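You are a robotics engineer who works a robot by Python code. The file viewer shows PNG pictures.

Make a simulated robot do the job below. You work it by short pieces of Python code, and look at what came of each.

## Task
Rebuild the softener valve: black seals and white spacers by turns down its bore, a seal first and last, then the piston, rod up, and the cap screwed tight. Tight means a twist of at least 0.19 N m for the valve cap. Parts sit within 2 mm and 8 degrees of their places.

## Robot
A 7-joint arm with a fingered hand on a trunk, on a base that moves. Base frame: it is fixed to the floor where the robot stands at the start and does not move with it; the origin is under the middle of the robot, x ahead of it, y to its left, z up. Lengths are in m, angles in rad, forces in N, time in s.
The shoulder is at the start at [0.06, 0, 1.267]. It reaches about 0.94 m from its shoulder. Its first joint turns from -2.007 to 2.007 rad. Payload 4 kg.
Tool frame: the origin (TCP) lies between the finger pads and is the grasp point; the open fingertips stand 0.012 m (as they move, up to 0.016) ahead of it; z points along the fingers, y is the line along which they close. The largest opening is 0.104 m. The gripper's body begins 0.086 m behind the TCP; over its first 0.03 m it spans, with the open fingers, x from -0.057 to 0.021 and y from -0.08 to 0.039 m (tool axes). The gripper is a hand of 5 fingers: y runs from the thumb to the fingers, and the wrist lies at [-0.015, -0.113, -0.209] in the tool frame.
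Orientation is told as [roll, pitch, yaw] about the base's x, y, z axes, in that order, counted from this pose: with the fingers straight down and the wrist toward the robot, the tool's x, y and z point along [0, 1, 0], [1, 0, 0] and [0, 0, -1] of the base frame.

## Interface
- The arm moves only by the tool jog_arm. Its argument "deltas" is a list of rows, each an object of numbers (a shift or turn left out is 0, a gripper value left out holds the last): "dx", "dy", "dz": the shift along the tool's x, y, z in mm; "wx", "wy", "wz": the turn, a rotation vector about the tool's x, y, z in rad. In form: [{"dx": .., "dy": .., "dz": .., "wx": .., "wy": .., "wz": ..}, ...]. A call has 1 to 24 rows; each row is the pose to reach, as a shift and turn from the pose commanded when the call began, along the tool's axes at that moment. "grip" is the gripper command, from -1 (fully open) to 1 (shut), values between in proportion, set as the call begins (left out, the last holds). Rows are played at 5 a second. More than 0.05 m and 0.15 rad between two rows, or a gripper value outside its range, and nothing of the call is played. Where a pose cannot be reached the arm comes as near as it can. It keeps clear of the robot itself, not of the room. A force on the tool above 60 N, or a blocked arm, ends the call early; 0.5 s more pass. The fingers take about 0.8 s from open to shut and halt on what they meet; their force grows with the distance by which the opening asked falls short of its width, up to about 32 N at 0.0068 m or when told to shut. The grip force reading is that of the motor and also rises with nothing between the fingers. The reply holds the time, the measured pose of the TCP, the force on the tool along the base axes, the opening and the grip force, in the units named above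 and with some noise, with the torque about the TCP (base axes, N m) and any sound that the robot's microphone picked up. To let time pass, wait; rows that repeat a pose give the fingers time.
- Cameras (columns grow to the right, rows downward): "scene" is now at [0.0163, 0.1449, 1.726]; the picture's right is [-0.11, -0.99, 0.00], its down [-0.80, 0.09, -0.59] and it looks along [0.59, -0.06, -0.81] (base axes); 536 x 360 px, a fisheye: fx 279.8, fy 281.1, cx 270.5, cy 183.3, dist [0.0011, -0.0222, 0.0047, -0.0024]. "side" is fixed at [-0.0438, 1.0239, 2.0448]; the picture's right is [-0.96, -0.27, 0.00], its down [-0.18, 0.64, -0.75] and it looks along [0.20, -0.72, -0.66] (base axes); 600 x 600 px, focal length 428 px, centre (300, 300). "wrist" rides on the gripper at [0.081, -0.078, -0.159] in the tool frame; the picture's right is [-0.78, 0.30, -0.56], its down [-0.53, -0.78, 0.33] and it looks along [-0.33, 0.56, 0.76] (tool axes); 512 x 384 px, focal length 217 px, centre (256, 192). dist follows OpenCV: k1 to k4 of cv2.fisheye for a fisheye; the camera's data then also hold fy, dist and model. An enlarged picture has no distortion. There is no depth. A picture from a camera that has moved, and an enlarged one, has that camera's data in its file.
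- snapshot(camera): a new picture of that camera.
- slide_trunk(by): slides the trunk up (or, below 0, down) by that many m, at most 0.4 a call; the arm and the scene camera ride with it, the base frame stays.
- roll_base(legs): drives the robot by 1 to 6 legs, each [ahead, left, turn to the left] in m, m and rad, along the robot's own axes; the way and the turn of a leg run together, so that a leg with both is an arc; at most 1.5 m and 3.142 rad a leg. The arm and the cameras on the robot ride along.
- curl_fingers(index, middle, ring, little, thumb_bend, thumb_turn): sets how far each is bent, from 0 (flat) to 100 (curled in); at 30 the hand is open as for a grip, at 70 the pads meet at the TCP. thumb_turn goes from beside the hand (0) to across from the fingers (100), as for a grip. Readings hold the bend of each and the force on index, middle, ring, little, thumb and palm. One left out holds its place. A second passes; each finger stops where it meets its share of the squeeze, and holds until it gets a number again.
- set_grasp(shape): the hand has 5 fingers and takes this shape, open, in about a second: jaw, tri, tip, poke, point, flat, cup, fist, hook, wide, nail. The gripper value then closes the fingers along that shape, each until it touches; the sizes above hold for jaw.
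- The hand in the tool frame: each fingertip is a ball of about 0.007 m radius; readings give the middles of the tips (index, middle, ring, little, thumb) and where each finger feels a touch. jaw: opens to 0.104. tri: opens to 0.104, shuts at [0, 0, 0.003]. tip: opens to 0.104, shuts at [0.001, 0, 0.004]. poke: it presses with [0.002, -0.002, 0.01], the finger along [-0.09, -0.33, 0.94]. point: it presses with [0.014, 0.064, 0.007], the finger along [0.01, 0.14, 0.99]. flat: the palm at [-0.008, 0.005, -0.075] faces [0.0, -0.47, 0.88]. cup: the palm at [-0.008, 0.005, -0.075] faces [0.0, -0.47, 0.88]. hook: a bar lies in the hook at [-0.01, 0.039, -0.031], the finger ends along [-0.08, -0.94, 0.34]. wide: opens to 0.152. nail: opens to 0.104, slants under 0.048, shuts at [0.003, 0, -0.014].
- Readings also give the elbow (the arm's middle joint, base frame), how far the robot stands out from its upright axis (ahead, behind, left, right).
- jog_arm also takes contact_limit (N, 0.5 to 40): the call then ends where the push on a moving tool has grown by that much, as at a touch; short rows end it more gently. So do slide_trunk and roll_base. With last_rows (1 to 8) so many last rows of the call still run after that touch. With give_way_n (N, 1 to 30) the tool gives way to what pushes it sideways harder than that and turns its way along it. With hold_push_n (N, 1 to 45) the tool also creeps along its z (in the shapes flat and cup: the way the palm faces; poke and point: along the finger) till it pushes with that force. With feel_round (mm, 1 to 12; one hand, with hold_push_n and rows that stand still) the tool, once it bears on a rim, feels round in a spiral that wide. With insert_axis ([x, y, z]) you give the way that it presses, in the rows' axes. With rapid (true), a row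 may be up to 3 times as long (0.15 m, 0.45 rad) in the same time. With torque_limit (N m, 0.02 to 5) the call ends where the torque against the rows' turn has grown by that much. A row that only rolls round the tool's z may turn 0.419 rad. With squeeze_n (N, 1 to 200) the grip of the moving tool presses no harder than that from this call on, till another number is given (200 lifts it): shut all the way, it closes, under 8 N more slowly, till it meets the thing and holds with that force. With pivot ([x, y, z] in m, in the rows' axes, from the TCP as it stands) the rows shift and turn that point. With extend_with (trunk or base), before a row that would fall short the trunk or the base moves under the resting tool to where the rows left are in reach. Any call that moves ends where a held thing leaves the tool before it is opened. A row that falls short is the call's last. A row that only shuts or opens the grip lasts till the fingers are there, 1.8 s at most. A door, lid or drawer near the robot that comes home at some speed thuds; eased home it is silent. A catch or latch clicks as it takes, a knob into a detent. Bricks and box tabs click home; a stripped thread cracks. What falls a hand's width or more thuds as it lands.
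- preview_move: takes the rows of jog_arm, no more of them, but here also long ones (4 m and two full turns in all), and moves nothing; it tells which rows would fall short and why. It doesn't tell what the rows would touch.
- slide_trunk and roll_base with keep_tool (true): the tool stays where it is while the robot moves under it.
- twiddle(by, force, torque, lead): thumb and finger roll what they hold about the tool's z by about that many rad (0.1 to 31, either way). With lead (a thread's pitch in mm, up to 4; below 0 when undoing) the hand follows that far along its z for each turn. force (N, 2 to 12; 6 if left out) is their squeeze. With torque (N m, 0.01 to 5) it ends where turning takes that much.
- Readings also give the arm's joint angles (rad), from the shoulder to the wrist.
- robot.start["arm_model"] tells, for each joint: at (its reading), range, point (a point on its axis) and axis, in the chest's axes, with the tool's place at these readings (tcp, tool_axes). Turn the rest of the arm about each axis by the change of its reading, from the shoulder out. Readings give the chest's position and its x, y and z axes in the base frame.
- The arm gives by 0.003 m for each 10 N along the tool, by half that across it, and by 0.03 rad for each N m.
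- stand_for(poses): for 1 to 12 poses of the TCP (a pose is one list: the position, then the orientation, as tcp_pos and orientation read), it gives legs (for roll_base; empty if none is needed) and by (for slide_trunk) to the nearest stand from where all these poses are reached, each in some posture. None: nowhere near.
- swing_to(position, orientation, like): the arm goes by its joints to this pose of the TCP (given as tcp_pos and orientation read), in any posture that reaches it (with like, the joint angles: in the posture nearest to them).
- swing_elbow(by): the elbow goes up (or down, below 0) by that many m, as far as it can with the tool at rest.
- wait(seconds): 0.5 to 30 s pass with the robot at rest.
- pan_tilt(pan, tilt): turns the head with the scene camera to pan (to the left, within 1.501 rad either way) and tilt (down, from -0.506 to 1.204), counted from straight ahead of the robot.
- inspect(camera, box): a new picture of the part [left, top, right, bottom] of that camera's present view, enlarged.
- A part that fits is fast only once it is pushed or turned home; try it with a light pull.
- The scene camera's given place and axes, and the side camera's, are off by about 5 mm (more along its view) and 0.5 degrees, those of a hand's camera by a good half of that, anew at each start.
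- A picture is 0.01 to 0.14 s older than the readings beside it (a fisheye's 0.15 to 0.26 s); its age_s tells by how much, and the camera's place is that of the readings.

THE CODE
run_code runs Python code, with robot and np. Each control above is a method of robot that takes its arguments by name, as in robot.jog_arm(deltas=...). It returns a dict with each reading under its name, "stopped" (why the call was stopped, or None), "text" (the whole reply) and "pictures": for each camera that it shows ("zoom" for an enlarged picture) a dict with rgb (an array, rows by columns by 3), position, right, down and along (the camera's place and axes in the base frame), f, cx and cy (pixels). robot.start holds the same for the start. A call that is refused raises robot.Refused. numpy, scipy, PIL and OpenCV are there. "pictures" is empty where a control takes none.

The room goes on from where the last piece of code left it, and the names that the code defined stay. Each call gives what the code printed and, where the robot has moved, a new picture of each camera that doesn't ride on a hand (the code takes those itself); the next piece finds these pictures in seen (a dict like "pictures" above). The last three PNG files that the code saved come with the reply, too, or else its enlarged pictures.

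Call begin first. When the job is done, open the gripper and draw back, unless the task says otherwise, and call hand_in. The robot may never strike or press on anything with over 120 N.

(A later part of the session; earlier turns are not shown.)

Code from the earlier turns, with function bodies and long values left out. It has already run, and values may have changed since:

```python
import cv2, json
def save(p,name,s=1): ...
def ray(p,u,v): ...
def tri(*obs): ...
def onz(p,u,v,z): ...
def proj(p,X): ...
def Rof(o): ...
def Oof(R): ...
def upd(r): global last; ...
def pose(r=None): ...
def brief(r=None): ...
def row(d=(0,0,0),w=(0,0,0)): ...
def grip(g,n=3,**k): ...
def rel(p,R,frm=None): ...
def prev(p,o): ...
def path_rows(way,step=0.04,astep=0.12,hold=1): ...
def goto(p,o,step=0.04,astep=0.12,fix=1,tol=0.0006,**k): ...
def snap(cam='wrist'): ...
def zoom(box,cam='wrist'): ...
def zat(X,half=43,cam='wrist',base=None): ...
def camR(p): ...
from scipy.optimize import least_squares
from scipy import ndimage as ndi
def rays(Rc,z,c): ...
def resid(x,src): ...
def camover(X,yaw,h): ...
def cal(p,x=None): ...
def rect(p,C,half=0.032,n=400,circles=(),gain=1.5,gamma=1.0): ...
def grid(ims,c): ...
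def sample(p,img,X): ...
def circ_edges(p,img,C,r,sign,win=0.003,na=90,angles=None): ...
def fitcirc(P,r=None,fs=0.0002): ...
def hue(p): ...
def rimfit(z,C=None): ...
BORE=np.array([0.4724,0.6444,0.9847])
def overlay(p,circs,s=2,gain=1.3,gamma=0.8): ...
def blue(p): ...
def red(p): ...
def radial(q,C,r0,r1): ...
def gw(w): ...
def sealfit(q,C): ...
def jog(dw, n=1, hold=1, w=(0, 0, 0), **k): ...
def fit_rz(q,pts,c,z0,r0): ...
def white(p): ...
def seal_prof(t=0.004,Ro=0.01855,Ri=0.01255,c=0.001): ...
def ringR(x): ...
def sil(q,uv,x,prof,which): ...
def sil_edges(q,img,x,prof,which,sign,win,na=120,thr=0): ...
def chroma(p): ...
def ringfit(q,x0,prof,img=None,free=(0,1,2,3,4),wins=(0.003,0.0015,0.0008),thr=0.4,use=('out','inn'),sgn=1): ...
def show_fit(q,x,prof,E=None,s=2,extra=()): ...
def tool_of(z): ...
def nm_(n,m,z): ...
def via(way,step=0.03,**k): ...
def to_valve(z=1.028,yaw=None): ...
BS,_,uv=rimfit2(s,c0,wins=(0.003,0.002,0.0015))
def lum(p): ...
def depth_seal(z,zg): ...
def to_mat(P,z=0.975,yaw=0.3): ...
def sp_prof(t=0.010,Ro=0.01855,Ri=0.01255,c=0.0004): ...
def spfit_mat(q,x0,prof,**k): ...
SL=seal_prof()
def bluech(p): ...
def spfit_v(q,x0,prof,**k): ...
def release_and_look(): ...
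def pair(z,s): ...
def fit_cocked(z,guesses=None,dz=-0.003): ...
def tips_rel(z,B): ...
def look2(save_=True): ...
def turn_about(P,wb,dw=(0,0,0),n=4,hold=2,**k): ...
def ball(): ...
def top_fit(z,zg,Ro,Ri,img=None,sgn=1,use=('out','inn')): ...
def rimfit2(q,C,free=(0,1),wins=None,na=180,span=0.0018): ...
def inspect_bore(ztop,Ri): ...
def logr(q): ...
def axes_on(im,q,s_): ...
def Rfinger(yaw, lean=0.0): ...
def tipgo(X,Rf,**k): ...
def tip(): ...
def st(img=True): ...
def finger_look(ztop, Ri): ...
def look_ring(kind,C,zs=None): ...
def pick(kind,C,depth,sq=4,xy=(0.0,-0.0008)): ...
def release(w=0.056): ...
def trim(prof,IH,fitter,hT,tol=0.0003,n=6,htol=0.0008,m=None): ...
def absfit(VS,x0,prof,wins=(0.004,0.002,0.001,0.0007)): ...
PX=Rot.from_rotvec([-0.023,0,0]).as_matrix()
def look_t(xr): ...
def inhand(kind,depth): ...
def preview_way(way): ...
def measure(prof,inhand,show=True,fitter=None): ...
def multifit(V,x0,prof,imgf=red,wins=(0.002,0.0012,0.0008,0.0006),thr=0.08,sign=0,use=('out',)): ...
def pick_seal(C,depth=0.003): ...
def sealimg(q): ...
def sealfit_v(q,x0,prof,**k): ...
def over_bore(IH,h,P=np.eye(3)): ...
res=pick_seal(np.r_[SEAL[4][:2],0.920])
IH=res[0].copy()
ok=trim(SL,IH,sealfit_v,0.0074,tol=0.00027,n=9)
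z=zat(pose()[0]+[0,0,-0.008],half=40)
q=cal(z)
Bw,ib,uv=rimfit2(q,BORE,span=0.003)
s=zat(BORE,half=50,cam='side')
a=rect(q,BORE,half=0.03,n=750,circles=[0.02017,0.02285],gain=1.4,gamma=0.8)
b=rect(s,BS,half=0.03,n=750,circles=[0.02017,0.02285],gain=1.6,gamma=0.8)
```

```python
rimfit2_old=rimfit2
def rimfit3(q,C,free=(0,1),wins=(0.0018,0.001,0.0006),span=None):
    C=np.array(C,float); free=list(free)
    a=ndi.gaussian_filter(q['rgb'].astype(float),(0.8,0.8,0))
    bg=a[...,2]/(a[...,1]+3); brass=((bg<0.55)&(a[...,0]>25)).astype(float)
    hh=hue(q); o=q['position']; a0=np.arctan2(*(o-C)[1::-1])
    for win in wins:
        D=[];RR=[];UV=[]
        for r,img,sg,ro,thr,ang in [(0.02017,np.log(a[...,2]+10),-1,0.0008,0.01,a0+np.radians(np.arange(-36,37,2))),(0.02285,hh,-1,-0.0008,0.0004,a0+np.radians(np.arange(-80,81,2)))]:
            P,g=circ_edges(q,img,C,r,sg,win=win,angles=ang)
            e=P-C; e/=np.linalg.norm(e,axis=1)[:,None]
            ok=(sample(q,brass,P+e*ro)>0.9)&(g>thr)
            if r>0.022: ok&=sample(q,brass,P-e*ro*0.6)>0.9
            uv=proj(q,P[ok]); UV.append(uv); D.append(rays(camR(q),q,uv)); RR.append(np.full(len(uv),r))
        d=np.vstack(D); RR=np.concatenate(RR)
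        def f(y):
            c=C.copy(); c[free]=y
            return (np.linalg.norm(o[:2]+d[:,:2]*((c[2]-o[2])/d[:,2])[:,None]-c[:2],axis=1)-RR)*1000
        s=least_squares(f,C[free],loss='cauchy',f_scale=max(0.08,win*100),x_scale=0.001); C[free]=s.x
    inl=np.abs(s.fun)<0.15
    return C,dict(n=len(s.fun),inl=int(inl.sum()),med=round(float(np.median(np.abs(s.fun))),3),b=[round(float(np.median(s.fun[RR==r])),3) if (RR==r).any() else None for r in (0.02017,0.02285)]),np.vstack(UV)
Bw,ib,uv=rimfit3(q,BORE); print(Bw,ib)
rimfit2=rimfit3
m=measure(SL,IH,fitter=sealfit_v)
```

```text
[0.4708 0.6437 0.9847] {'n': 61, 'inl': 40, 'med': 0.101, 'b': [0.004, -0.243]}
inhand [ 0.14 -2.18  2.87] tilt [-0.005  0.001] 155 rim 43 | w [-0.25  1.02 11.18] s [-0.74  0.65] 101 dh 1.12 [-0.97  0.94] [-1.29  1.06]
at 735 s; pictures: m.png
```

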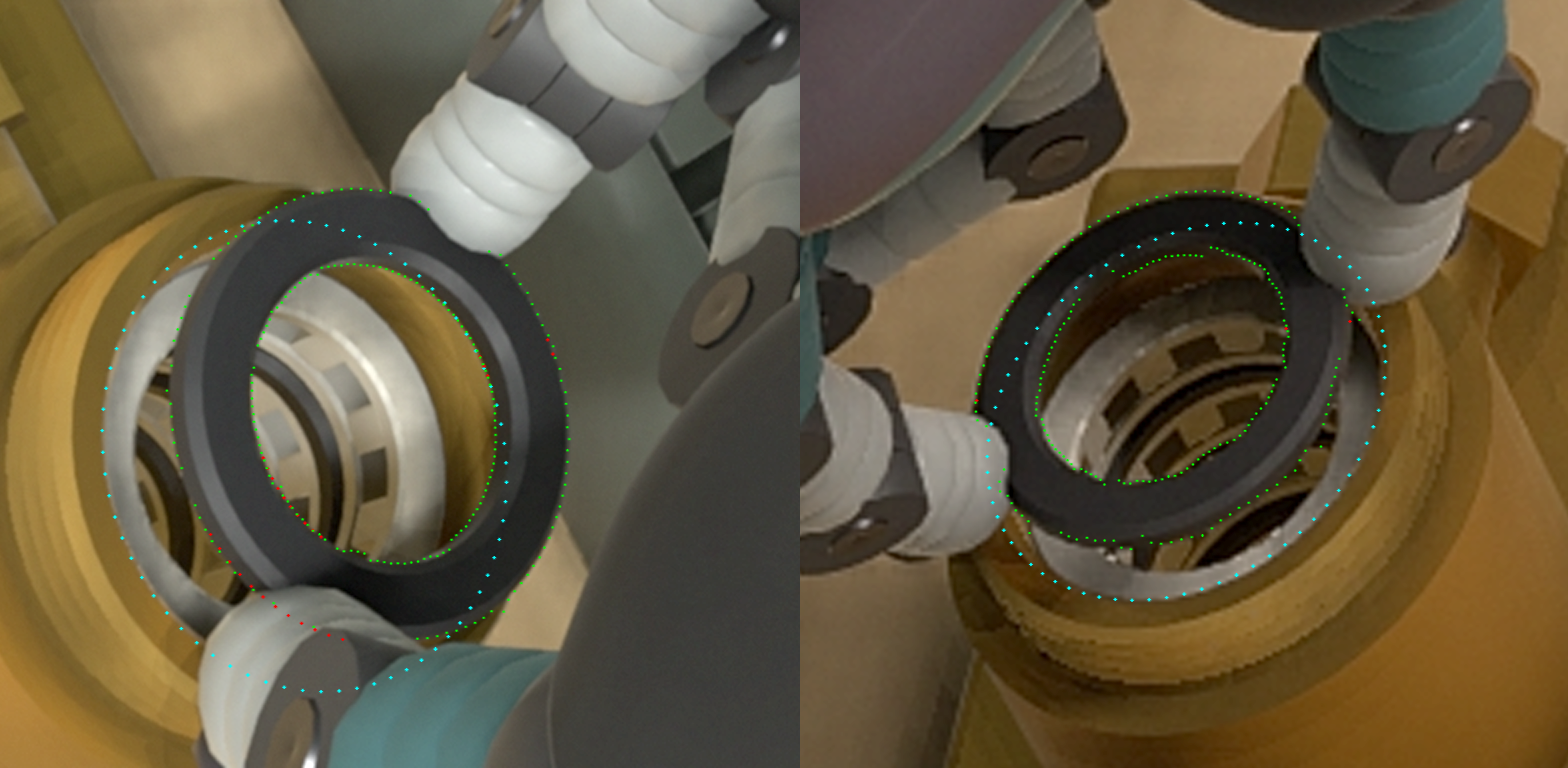

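```python
ok=trim(SL,IH,sealfit_v,0.0074,tol=0.0003,n=9,m=m); print(ok)
```

```text
-> off [-1.03  0.98] h 12.13 F None [3.6, 0.0, 0.0, 0.0, 3.6, 0.1]
inhand [ 0.2  -2.22  2.81] tilt [-0.006 -0.004] 149 rim 44 | w [0.42 0.79 7.59] s [-0.11  0.52] 74 dh 0.95 [-0.2   0.72] [-0.58  0.86]
  -> off [-0.31  0.77] h 8.4 F [0.13, -0.27, 0.01] [3.6, 0.0, 0.0, 0.1, 3.5, 0.0]
inhand [ 0.2  -2.2   2.88] tilt [-0.005 -0.007] 146 rim 40 | w [1.   0.74 6.32] s [0.51 0.39] 71 dh 1.06 [0.31 0.66] [-0.01  0.77]
  -> off [0.24 0.69] h 7.22 F [-0.28, -0.06, 0.18] [3.6, 0.1, 0.0, 0.0, 3.9, 0.1]
inhand [ 0.2  -2.21  2.85] tilt [-0.005 -0.005] 149 rim 47 | w [ 0.89 -0.67  6.73] s [ 0.45 -0.9 ] 78 dh 0.76 [ 0.39 -0.74] [ 0.08 -0.62]
  -> off [ 0.3 -0.7] h 7.38 F [0.09, 0.07, 0.34] [3.6, 0.0, 0.0, 0.1, 3.6, 0.1]
inhand [ 0.28 -2.29  2.71] tilt [-0.008 -0.004] 137 rim 44 | w [0.07 0.35 7.2 ] s [-0.38  0.2 ] 66 dh 0.64 [-0.36  0.3 ] [-0.69  0.43]
  -> off [-0.47  0.35] h 7.75 F [0.17, -0.06, -0.31] [3.5, 0.0, 0.1, 0.0, 3.7, 0.1]
inhand [ 0.24 -2.24  2.8 ] tilt [-0.006 -0.004] 145 rim 43 | w [0.12 0.33 7.2 ] s [-0.29  0.21] 65 dh 0.55 [-0.24  0.29] [-0.56  0.41]
  -> off [-0.35  0.34] h 7.67 F [-0.04, 0.14, 0.34] [3.7, 0.0, 0.0, 0.0, 3.6, 0.1]
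inhand [ 0.21 -2.24  2.8 ] tilt [-0.003 -0.004] 147 rim 44 | w [0.6  0.3  7.32] s [0.11 0.19] 79 dh 0.6 [0.21 0.26] [-0.19  0.41]
  -> off [0.06 0.32] h 7.83 F [0.02, 0.15, -0.28] [3.6, 0.0, 0.0, 0.0, 3.6, 0.0]
inhand [ 0.25 -2.28  2.73] tilt [-0.008 -0.005] 142 rim 46 | w [ 1.09 -0.34  5.66] s [ 0.59 -1.08] 81 dh 1.84 [-0.12 -0.49] [-0.31 -0.42]
  -> off [-0.05 -0.5 ] h 7.22 F [0.03, 0.12, 0.23] [3.6, 0.0, 0.1, 0.0, 3.8, 0.0]
inhand [ 0.21 -2.25  2.8 ] tilt [-0.005 -0.003] 147 rim 45 | w [ 1.12 -0.18  5.77] s [ 0.7  -0.67] 71 dh 1.29 [ 0.27 -0.28] [ 0.07 -0.21]
  -> off [ 0.28 -0.27] h 6.87 F [-0.07, -0.1, 0.0] [3.6, 0.0, 0.0, 0.0, 3.7, 0.1]
False
at 745 s; pictures: scene, side, m.png
```

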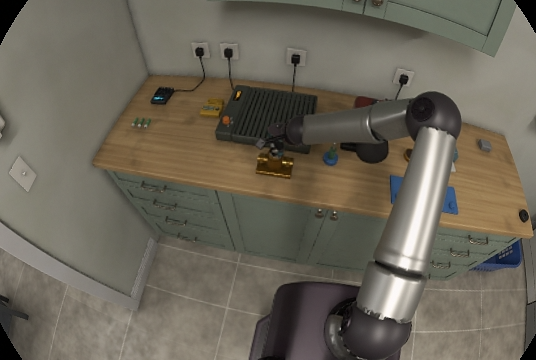

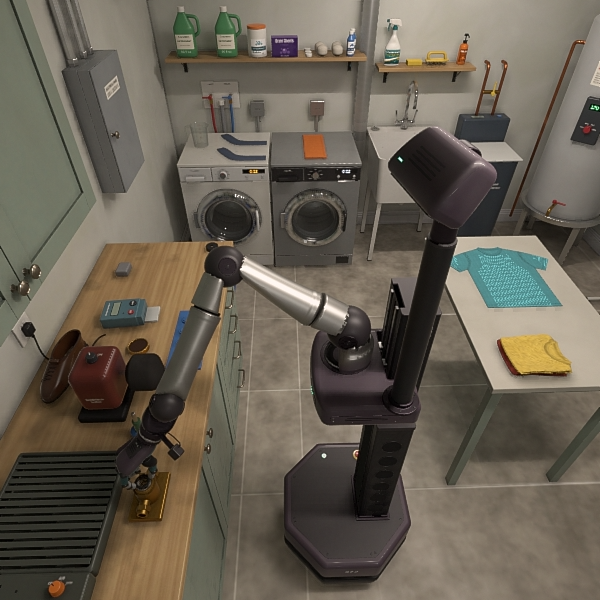

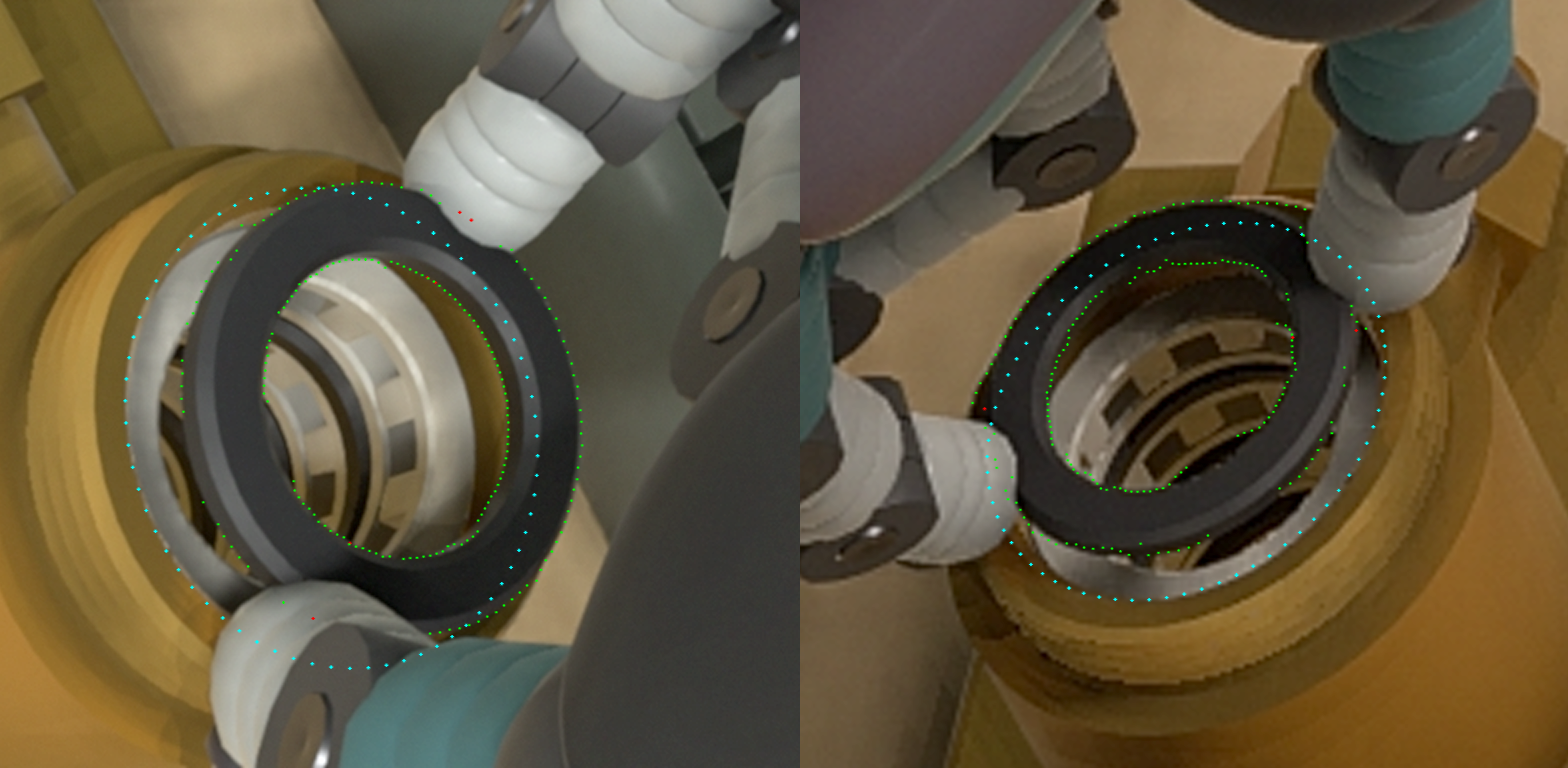

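```python
rimfit2=rimfit2_old
release(); V=inspect_bore(-0.0045,0.01255)
```

```text
t 746.9 p [0.475  0.646  0.9945] o [ 0.001 -0.028  0.898] F [0.0, -0.3, 0.4] M [-0.02, 0.01, -0.01] w 0.058 g 0.0 ff [0.0, 0.1, 0.1, 0.0, 0.0, 0.0]  
[]
rim [0.4732 0.6448 0.985 ] 246
at 752 s; pictures: scene, side, z1.png
```

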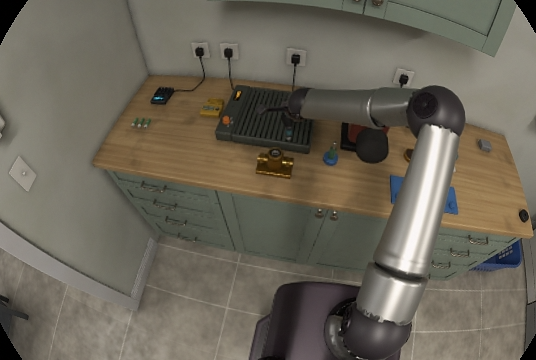

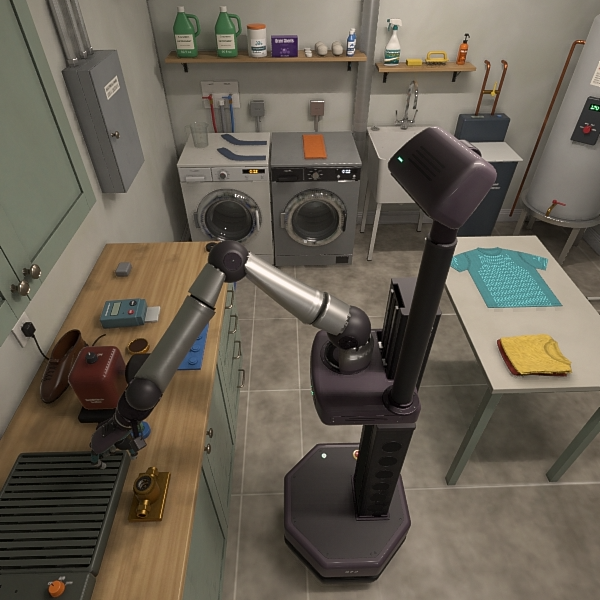

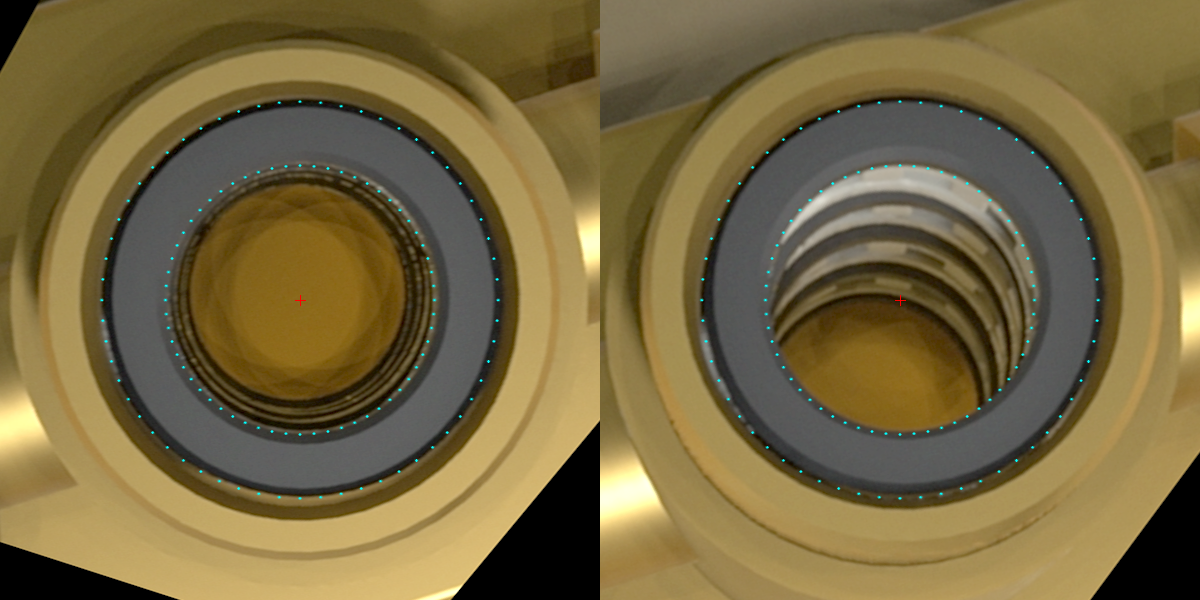

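```python
PI=np.array([0.598,0.480,0.96])
w=snap('wrist'); w['cam']='wrist'
save(w,'z1.png',2)
s=zat(PI,half=50,cam='side'); save(s,'z2.png',1.5)
b=snap('scene'); 
r=robot.inspect(camera='scene',box=[290,110,400,190]); sc=r['pictures']['zoom']; save(sc,'z3.png',1.5)
brief(); print(proj(cal(w),PI))
```

```text
t 751.8 p [0.5301 0.6354 1.0492] o [0.    0.002 0.603] F [-0.7, -0.6, -1.1] M [0.01, 0.0, 0.0] w 0.058 g 0.1 ff [0.0, 0.0, 0.0, 0.1, 0.0, 0.0]  
[302.5622 323.1482]
at 752 s; pictures: z1.png, z2.png, z3.png
```

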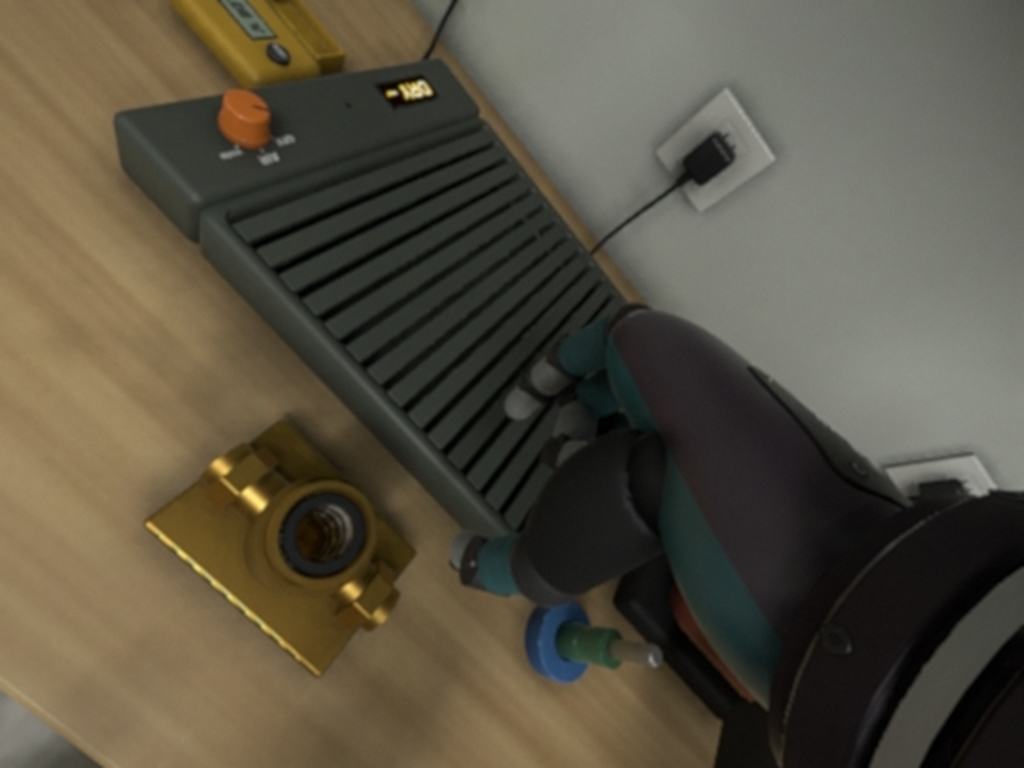

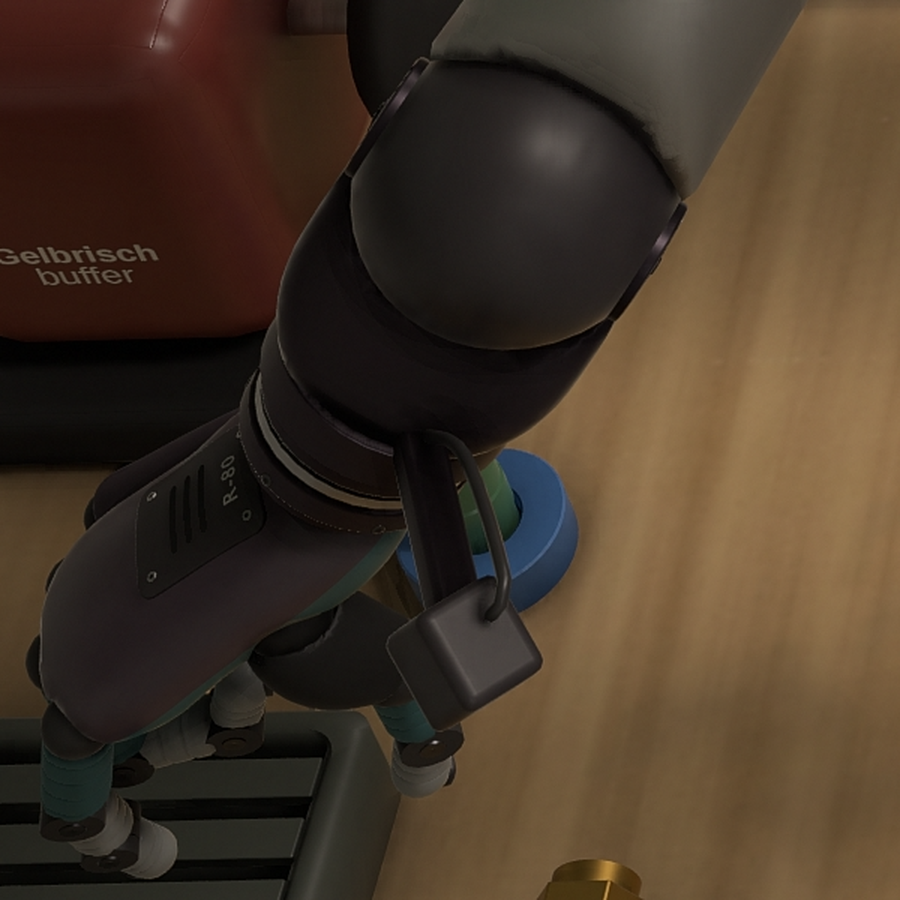

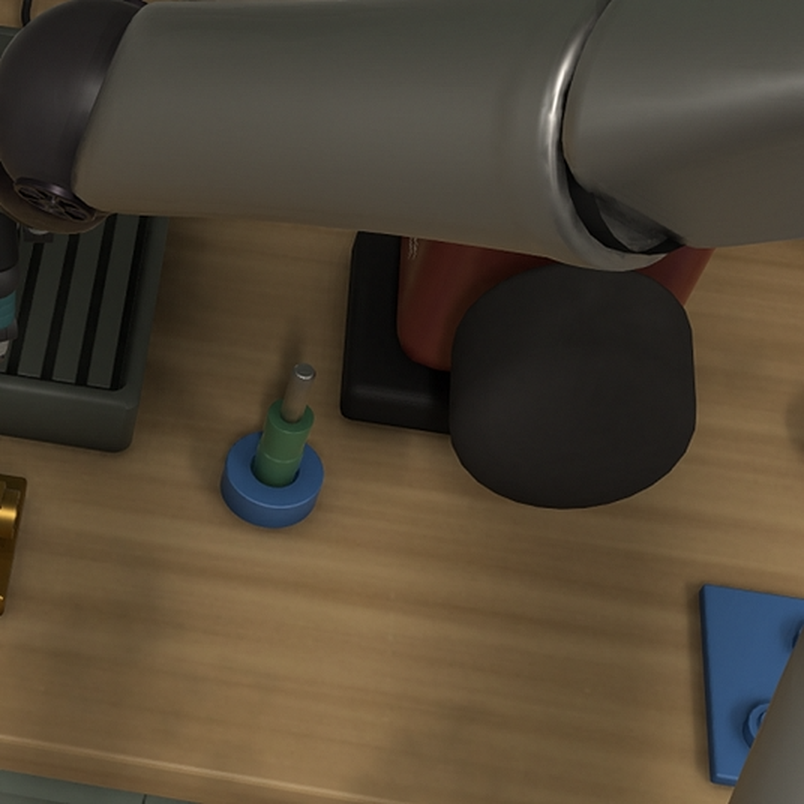

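```python
VW=[]
z=zat(PI,half=50); VW.append((cal(z),cal(w)))
for p,o in [(nm_(0.60,0.36,1.06),[0,0,0.3]),(nm_(0.60,0.27,1.06),[0,0,0.3])]:
    r=goto(p,o,fix=0); upd(robot.wait(seconds=0.5)); brief()
    w=snap('wrist'); w['cam']='wrist'; z=zat(PI,half=55,base=w); VW.append((cal(z),cal(w)))
save(np.hstack([cv2.resize(v[0]['rgb'],None,fx=1.2,fy=1.2,interpolation=cv2.INTER_CUBIC) for v in VW]),'z1.png')
save(np.hstack([VW[1][1]['rgb'],VW[2][1]['rgb']]),'z2.png',1.7)
print([v[0]['rgb'].shape for v in VW])
```

```text
t 753.8 p [0.4677 0.5192 1.0594] o [ 0.007 -0.001  0.301] F [0.1, 0.5, 0.8] M [-0.01, 0.01, -0.02] w 0.058 g 0.0 ff [0.1, 0.0, 0.0, 0.0, 0.1, 0.1]  
t 755.6 p [0.491  0.4363 1.0608] o [-0.006  0.     0.301] F [-0.4, -0.3, 0.4] M [0.04, 0.0, 0.01] w 0.058 g 0.1 ff [0.1, 0.0, 0.1, 0.0, 0.0, 0.0]  
[(384, 512, 3), (384, 512, 3), (384, 512, 3)]
at 756 s; pictures: scene, side, z1.png, z2.png
```

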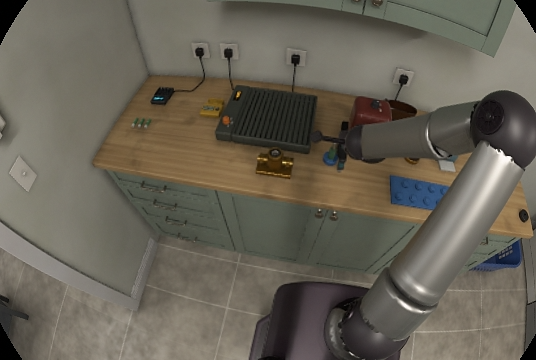

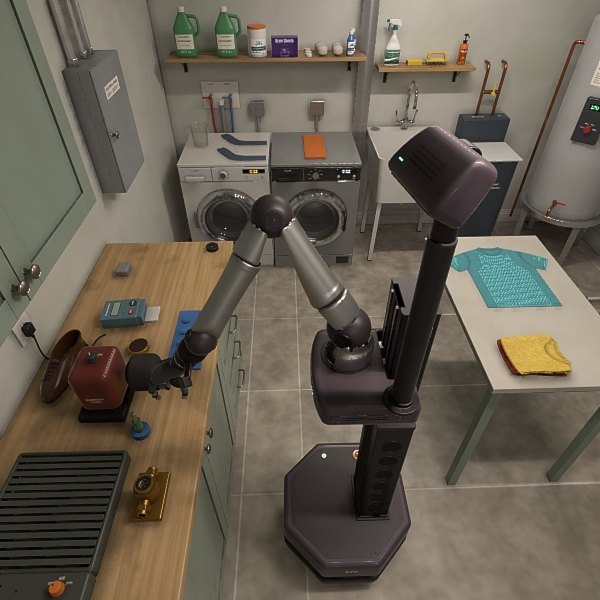

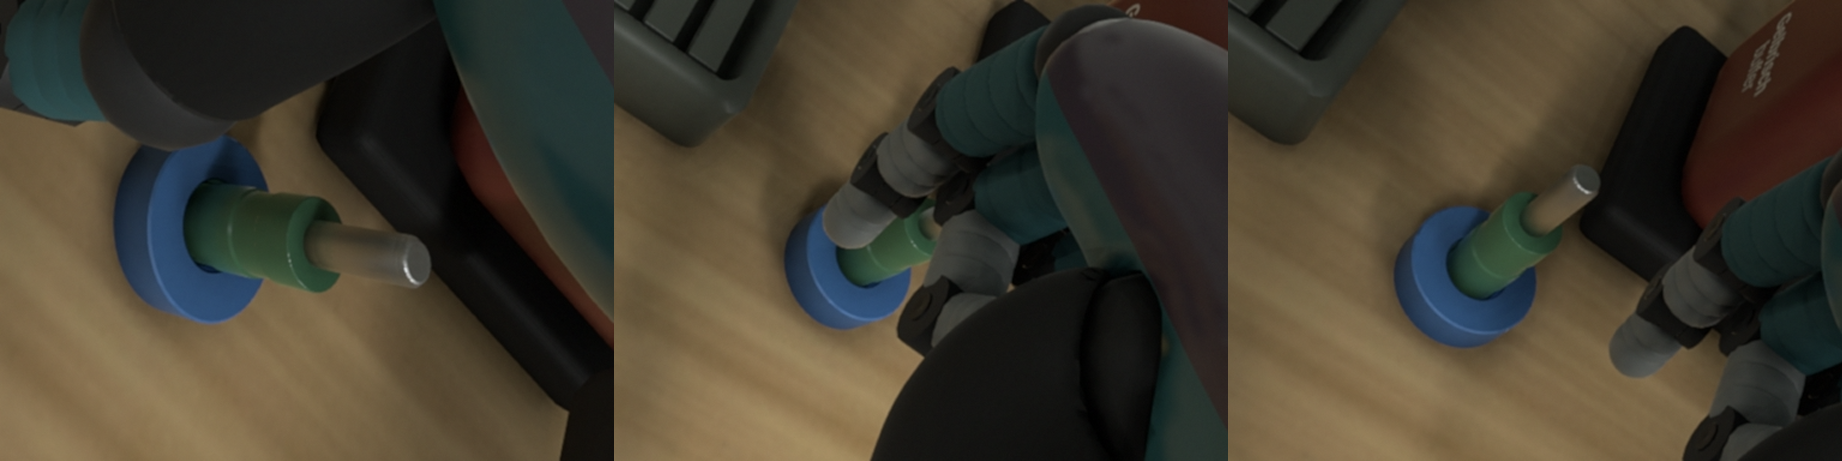

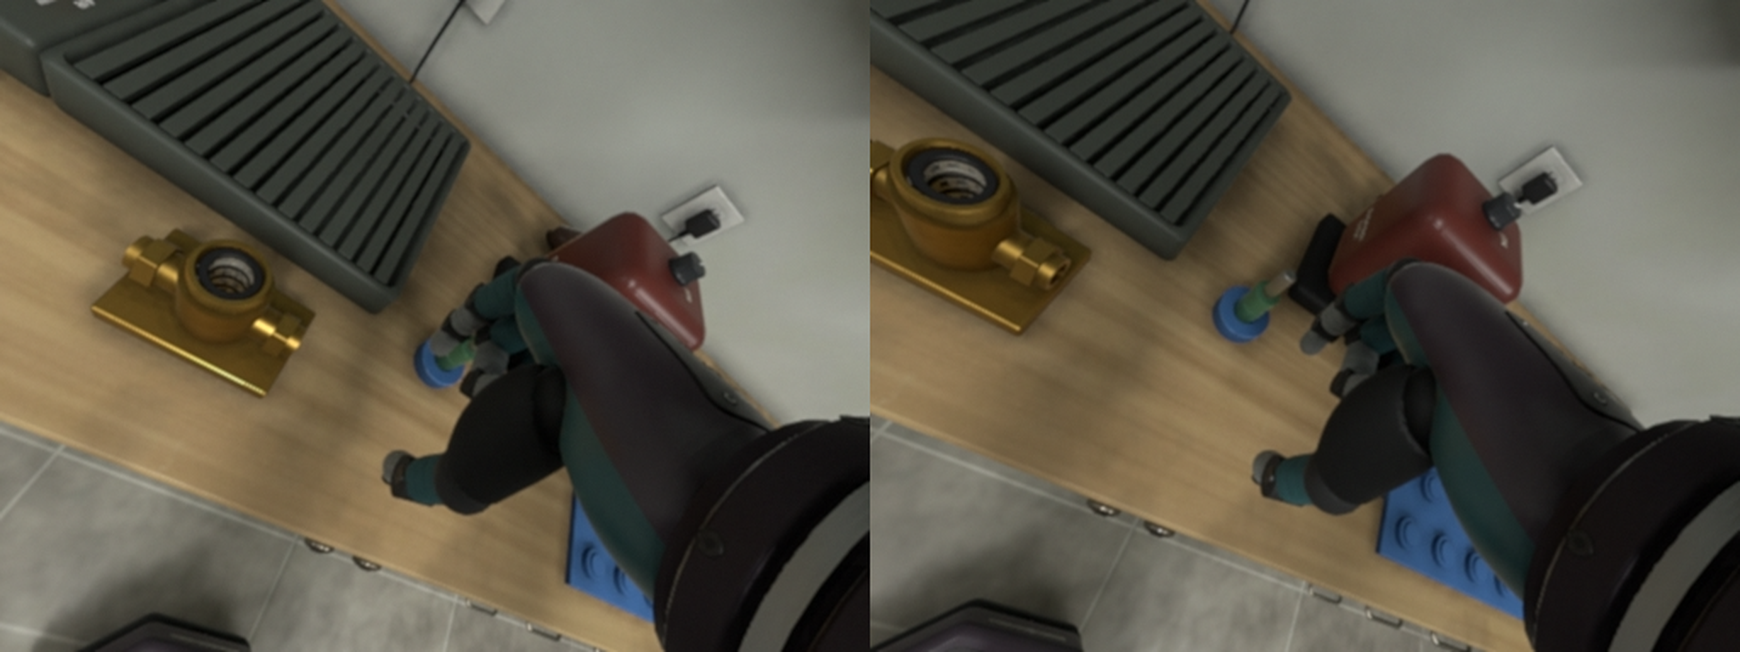

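```python
s=zat(PI+[0,-0.04,0.03],half=50,cam='side')
r=robot.inspect(camera='scene',box=[290,110,400,190]); sc2=r['pictures']['zoom']
RT,e=tri((VW[0][0],416/1.2,262/1.2),(VW[2][0],(1585-1228.8)/1.2,181/1.2)); print(RT,e)
BT,e=tri((VW[0][0],314/1.2,245/1.2),(VW[2][0],(1538-1228.8)/1.2,219/1.2)); print(BT,e)
ST,e=tri((VW[0][0],208/1.2,225/1.2),(VW[2][0],(1478-1228.8)/1.2,272/1.2)); print(ST,e)
circ=[(RT,0.005,(255,0,0)),(BT,0.012,(0,255,255)),(ST,0.013,(255,255,0)),(ST,0.025,(255,255,0))]
save(np.hstack([overlay(VW[0][0],circ)[:,150:850],overlay(VW[2][0],circ)[:,150:850]]),'z1.png')
save(overlay(s,[(c+np.r_[BS-BORE],r_,col) for c,r_,col in circ]),'z2.png')
save(sc,'z3.png',2); print(sc['rgb'].shape,s['rgb'].shape)
```

```text
[0.5959 0.4811 1.0037] [0.0005, 0.0005]
[0.5963 0.4814 0.9697] [0.0014, 0.0014]
[0.5971 0.4803 0.9202] [0.0006, 0.0006]
(536, 536, 3) (600, 600, 3)
at 756 s; pictures: z1.png, z2.png, z3.png
```

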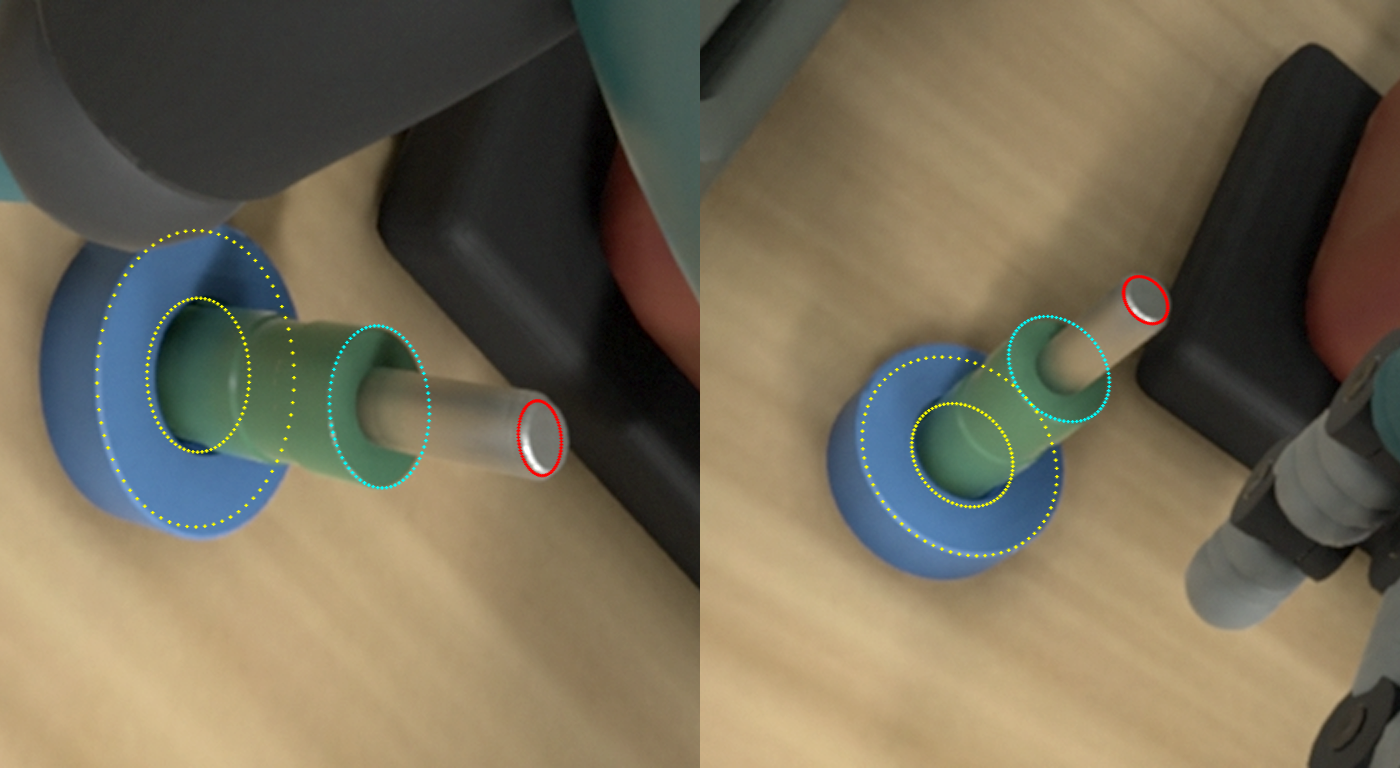

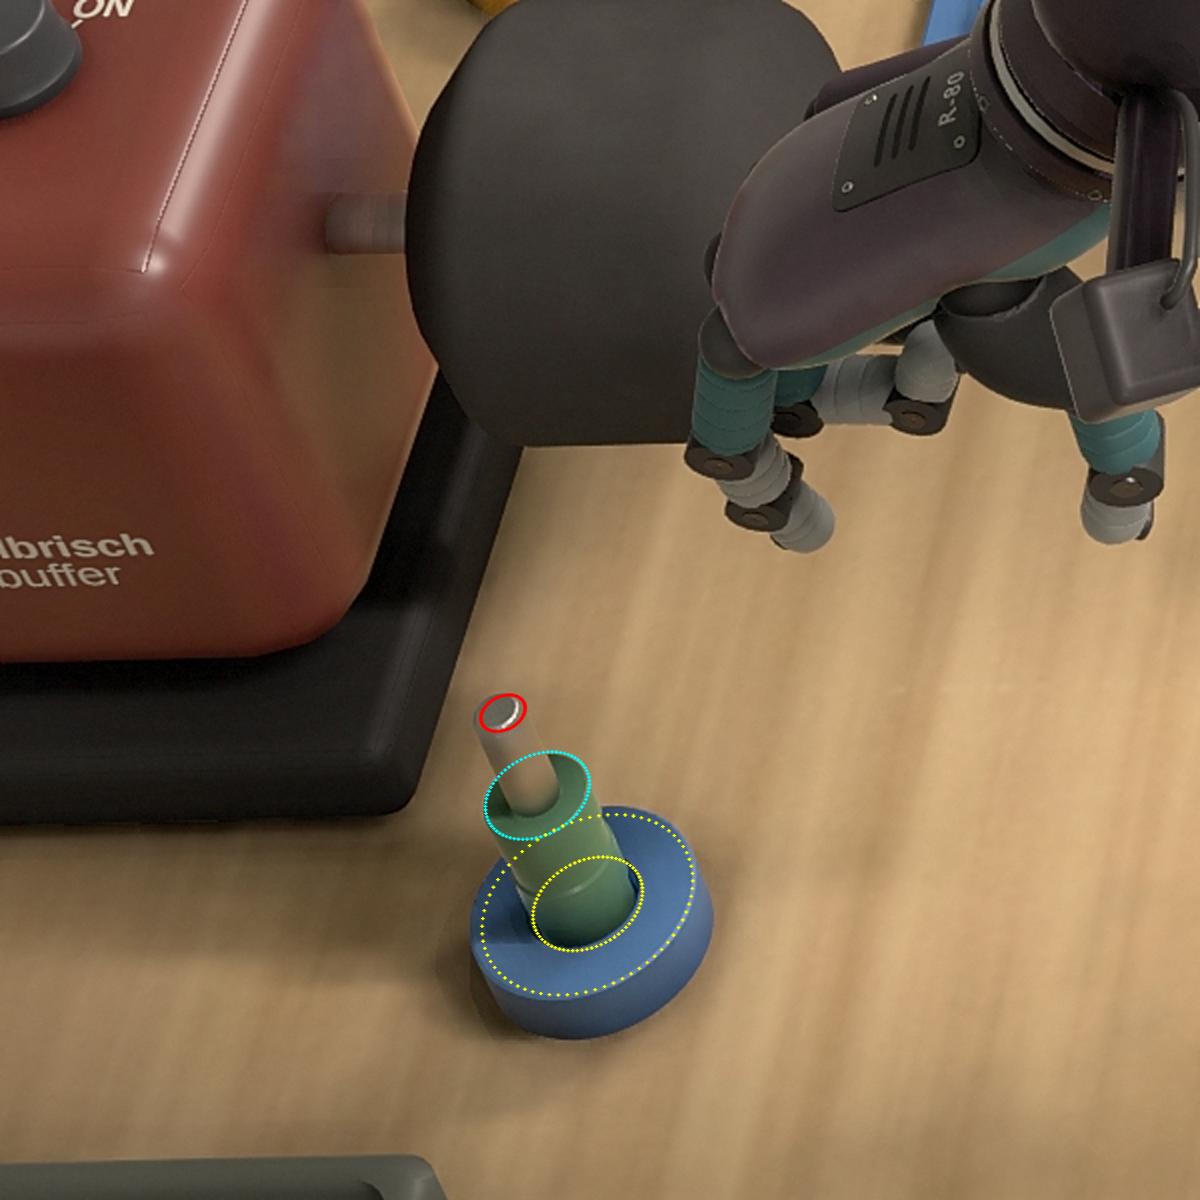

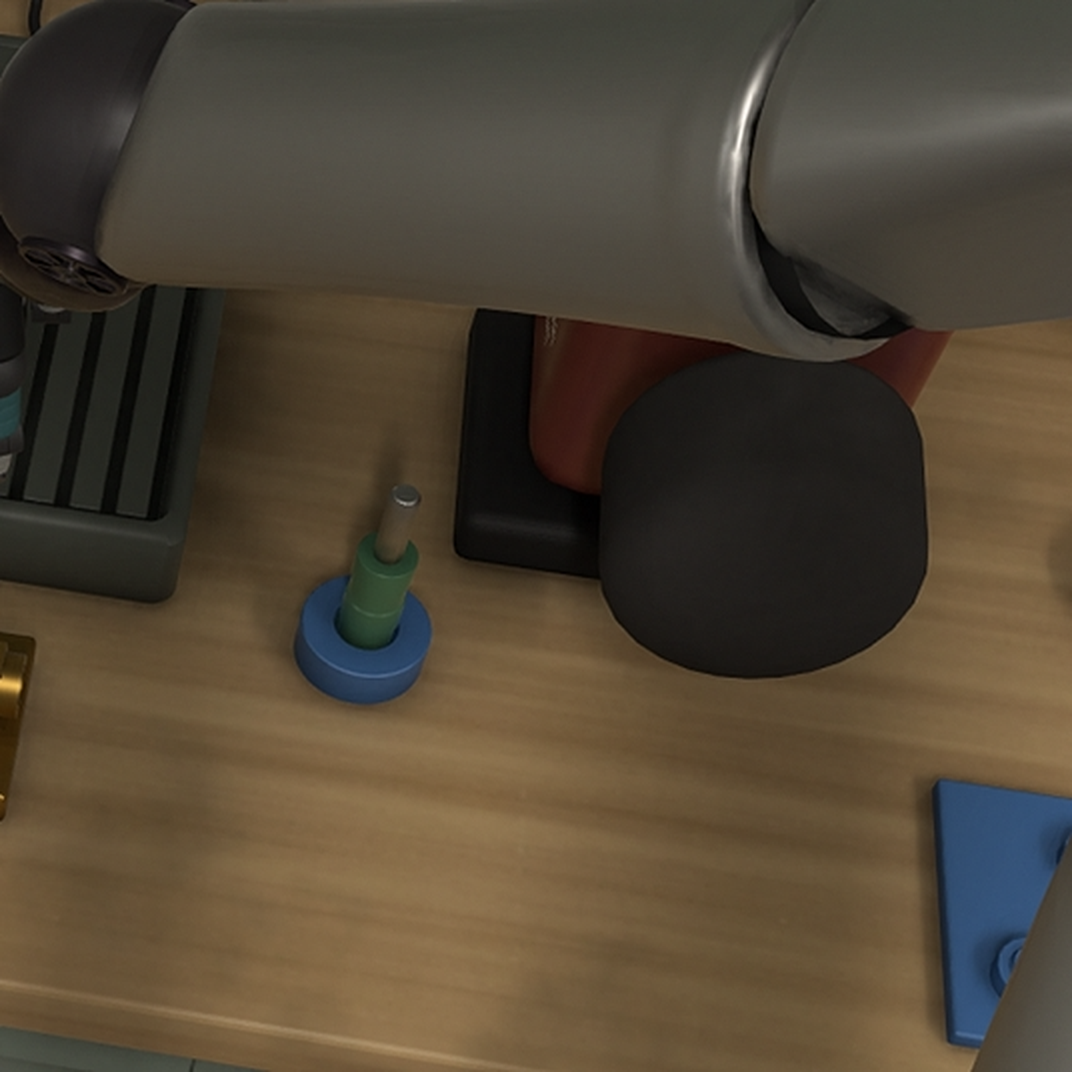

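```python
Nn=np.array([0.955,0.2955,0]); Mm=np.array([-0.2955,0.955,0])
def line2(p,u,v):
    o,d=ray(p,u,v); o2=np.array([o@Mm,o[2]]); d2=np.array([d@Mm,d[2]]); d2/=np.linalg.norm(d2); n2=np.array([-d2[1],d2[0]]); return o2,n2
L=[line2(sc,300,260),line2(sc,463.5,260),line2(s,300,222)]
sh=line2(s,182,112)
def f(y):
    return [abs((y[:2]-o)@n2)-y[2] for o,n2 in L]+[(y[:2]-sh[0])@sh[1]]
so=least_squares(f,[0.16,1.04,0.05]); print(so.x,so.fun)
print('piston n,m',RT@Nn,RT@Mm)
```

```text
[0.161  1.034  0.0553] [ 0.      0.     -0.0001 -0.0001]
piston n,m 0.7112223567012582 0.283324241527918
at 756 s; pictures: none, as the robot has not moved
```

```python
r=goto(nm_(0.58,0.33,1.06),[0,0,0.3],fix=0)
r=upd(robot.set_grasp(shape='tri')); print(r['fingertips'])
for wd in (0.04,0.02,0.012,0.006,0.035):
    r=grip(gw(wd),n=5,squeeze_n=8); print(wd,r['width'],r['fingertips'],r['bend'])
w=snap('wrist'); save(w,'z1.png',2)
```

```text
[[0.0086, 0.0567, 0.0032], [-0.0088, 0.0528, 0.005], [-0.0249, -0.007, -0.0555], [-0.0359, -0.0081, -0.0615], [-0.0006, -0.0594, 0.003]]
0.04 0.0406 [[0.0091, 0.0272, 0.0035], [-0.0094, 0.0269, 0.0034], [-0.0249, -0.0063, -0.0563], [-0.0359, -0.0081, -0.0615], [0.0, -0.0279, 0.0027]] [54.0, 55.0, 95.0, 96.0, 54.0, 100.0]
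0.02 0.0192 [[0.0085, 0.0166, 0.0041], [-0.0092, 0.0171, 0.0035], [-0.0256, -0.0069, -0.0548], [-0.0359, -0.0081, -0.0615], [0.0006, -0.0181, 0.0026]] [63.0, 62.0, 95.0, 96.0, 63.0, 100.0]
0.012 0.0135 [[0.0081, 0.0134, 0.004], [-0.0093, 0.0125, 0.003], [-0.0251, -0.0073, -0.0565], [-0.0359, -0.0081, -0.0615], [0.0002, -0.0142, 0.0029]] [66.0, 66.0, 95.0, 96.0, 65.0, 100.0]
0.006 0.007 [[0.008, 0.0097, 0.0036], [-0.0089, 0.0102, 0.0043], [-0.0256, -0.0073, -0.0557], [-0.0368, -0.0083, -0.0621], [0.0002, -0.0111, 0.0035]] [68.0, 68.0, 95.0, 96.0, 67.0, 100.0]
0.035 0.0356 [[0.0088, 0.0256, 0.0037], [-0.0096, 0.0243, 0.0035], [-0.0256, -0.0073, -0.0557], [-0.0368, -0.0083, -0.0621], [0.0012, -0.0264, 0.0027]] [56.0, 57.0, 95.0, 96.0, 56.0, 100.0]
at 767 s; pictures: scene, side, z1.png
```

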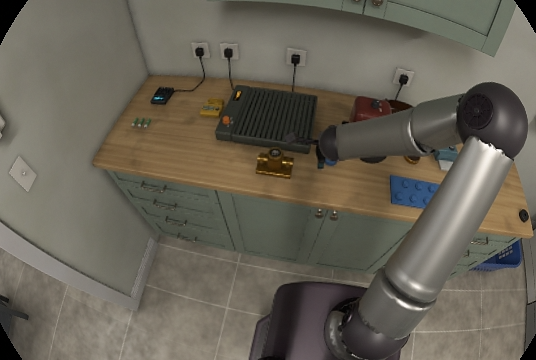

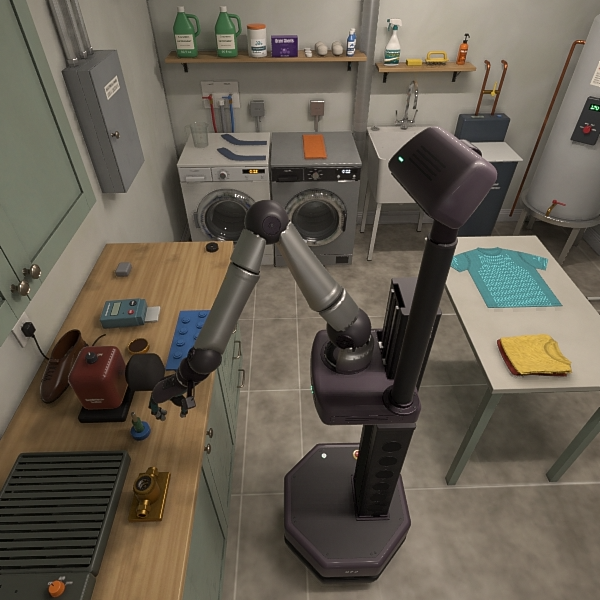

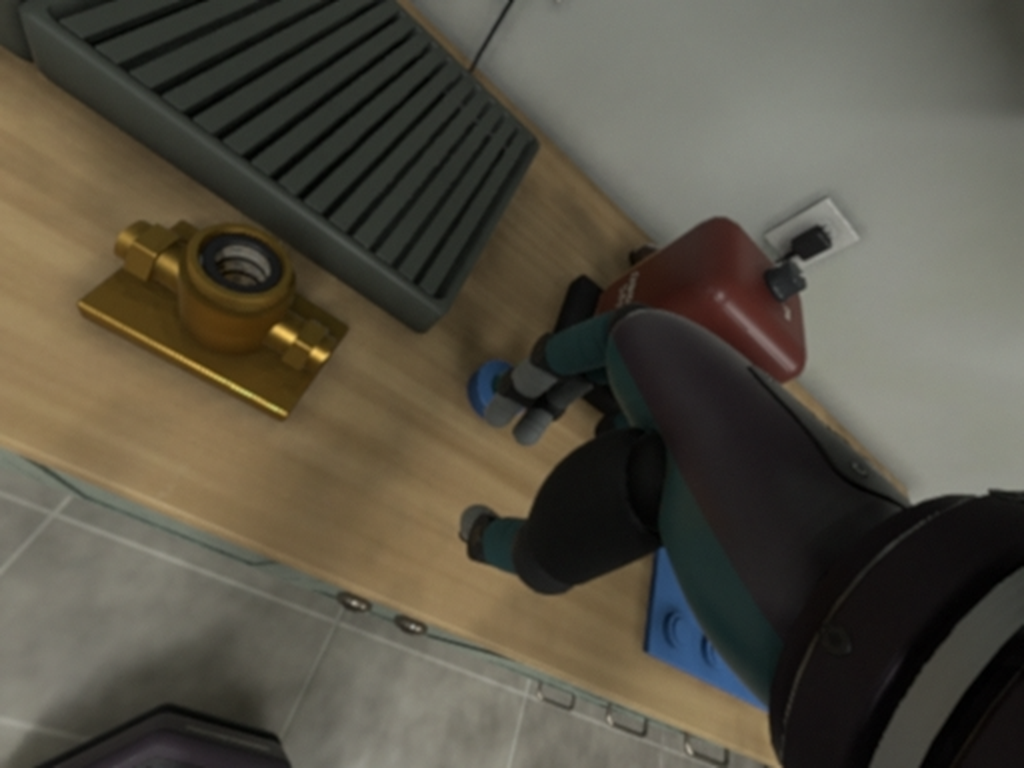

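```python
RP=Rof([0,0,0.3]); IHp=np.array([-0.0003,0.001,0.0])
T=RT-RP@IHp
print(preview_way([([T[0],T[1],1.06],RP),([T[0],T[1],0.99],RP),([T[0],T[1],1.10],RP)]))
r=goto([T[0],T[1],1.06],RP,step=0.02,fix=0,contact_limit=4); brief()
r=goto([T[0],T[1],1.022],RP,step=0.01,fix=0,contact_limit=4); upd(robot.wait(seconds=0.5)); brief()
def pistview(gain=1.5):
    z=zat(RT+[0,0,-0.012],half=45); q=cal(z)
    s=zat(RT+[0,0,0.02],half=50,cam='side')
    circ=[(RT,0.005,(255,0,0)),(np.r_[RT[:2],0.9697],0.012,(0,255,255))]
    a=overlay(q,circ,gain=gain); b=overlay(s,[(c+np.r_[BS-BORE],r_,col) for c,r_,col in circ],gain=gain)
    save(np.hstack([a,cv2.resize(b,(768,768))]),'z1.png'); return z,q,s
z,q,s=pistview()
```

```text
every row is in reach
t 773.8 p [0.5953 0.4816 1.0601] o [0.003 0.004 0.295] F [0.3, 0.1, 0.0] M [0.0, 0.01, -0.05] w 0.0356 g 0.1 ff [0.0, 0.0, 0.0, 0.0, 0.0, 0.0]  
t 776.3 p [0.5949 0.4815 1.0221] o [ 0.003 -0.003  0.301] F [0.6, 0.1, 0.2] M [-0.01, 0.01, 0.0] w 0.0356 g 0.0 ff [0.0, 0.0, 0.0, 0.0, 0.0, 0.0]
at 776 s; pictures: scene, side, z1.png
```

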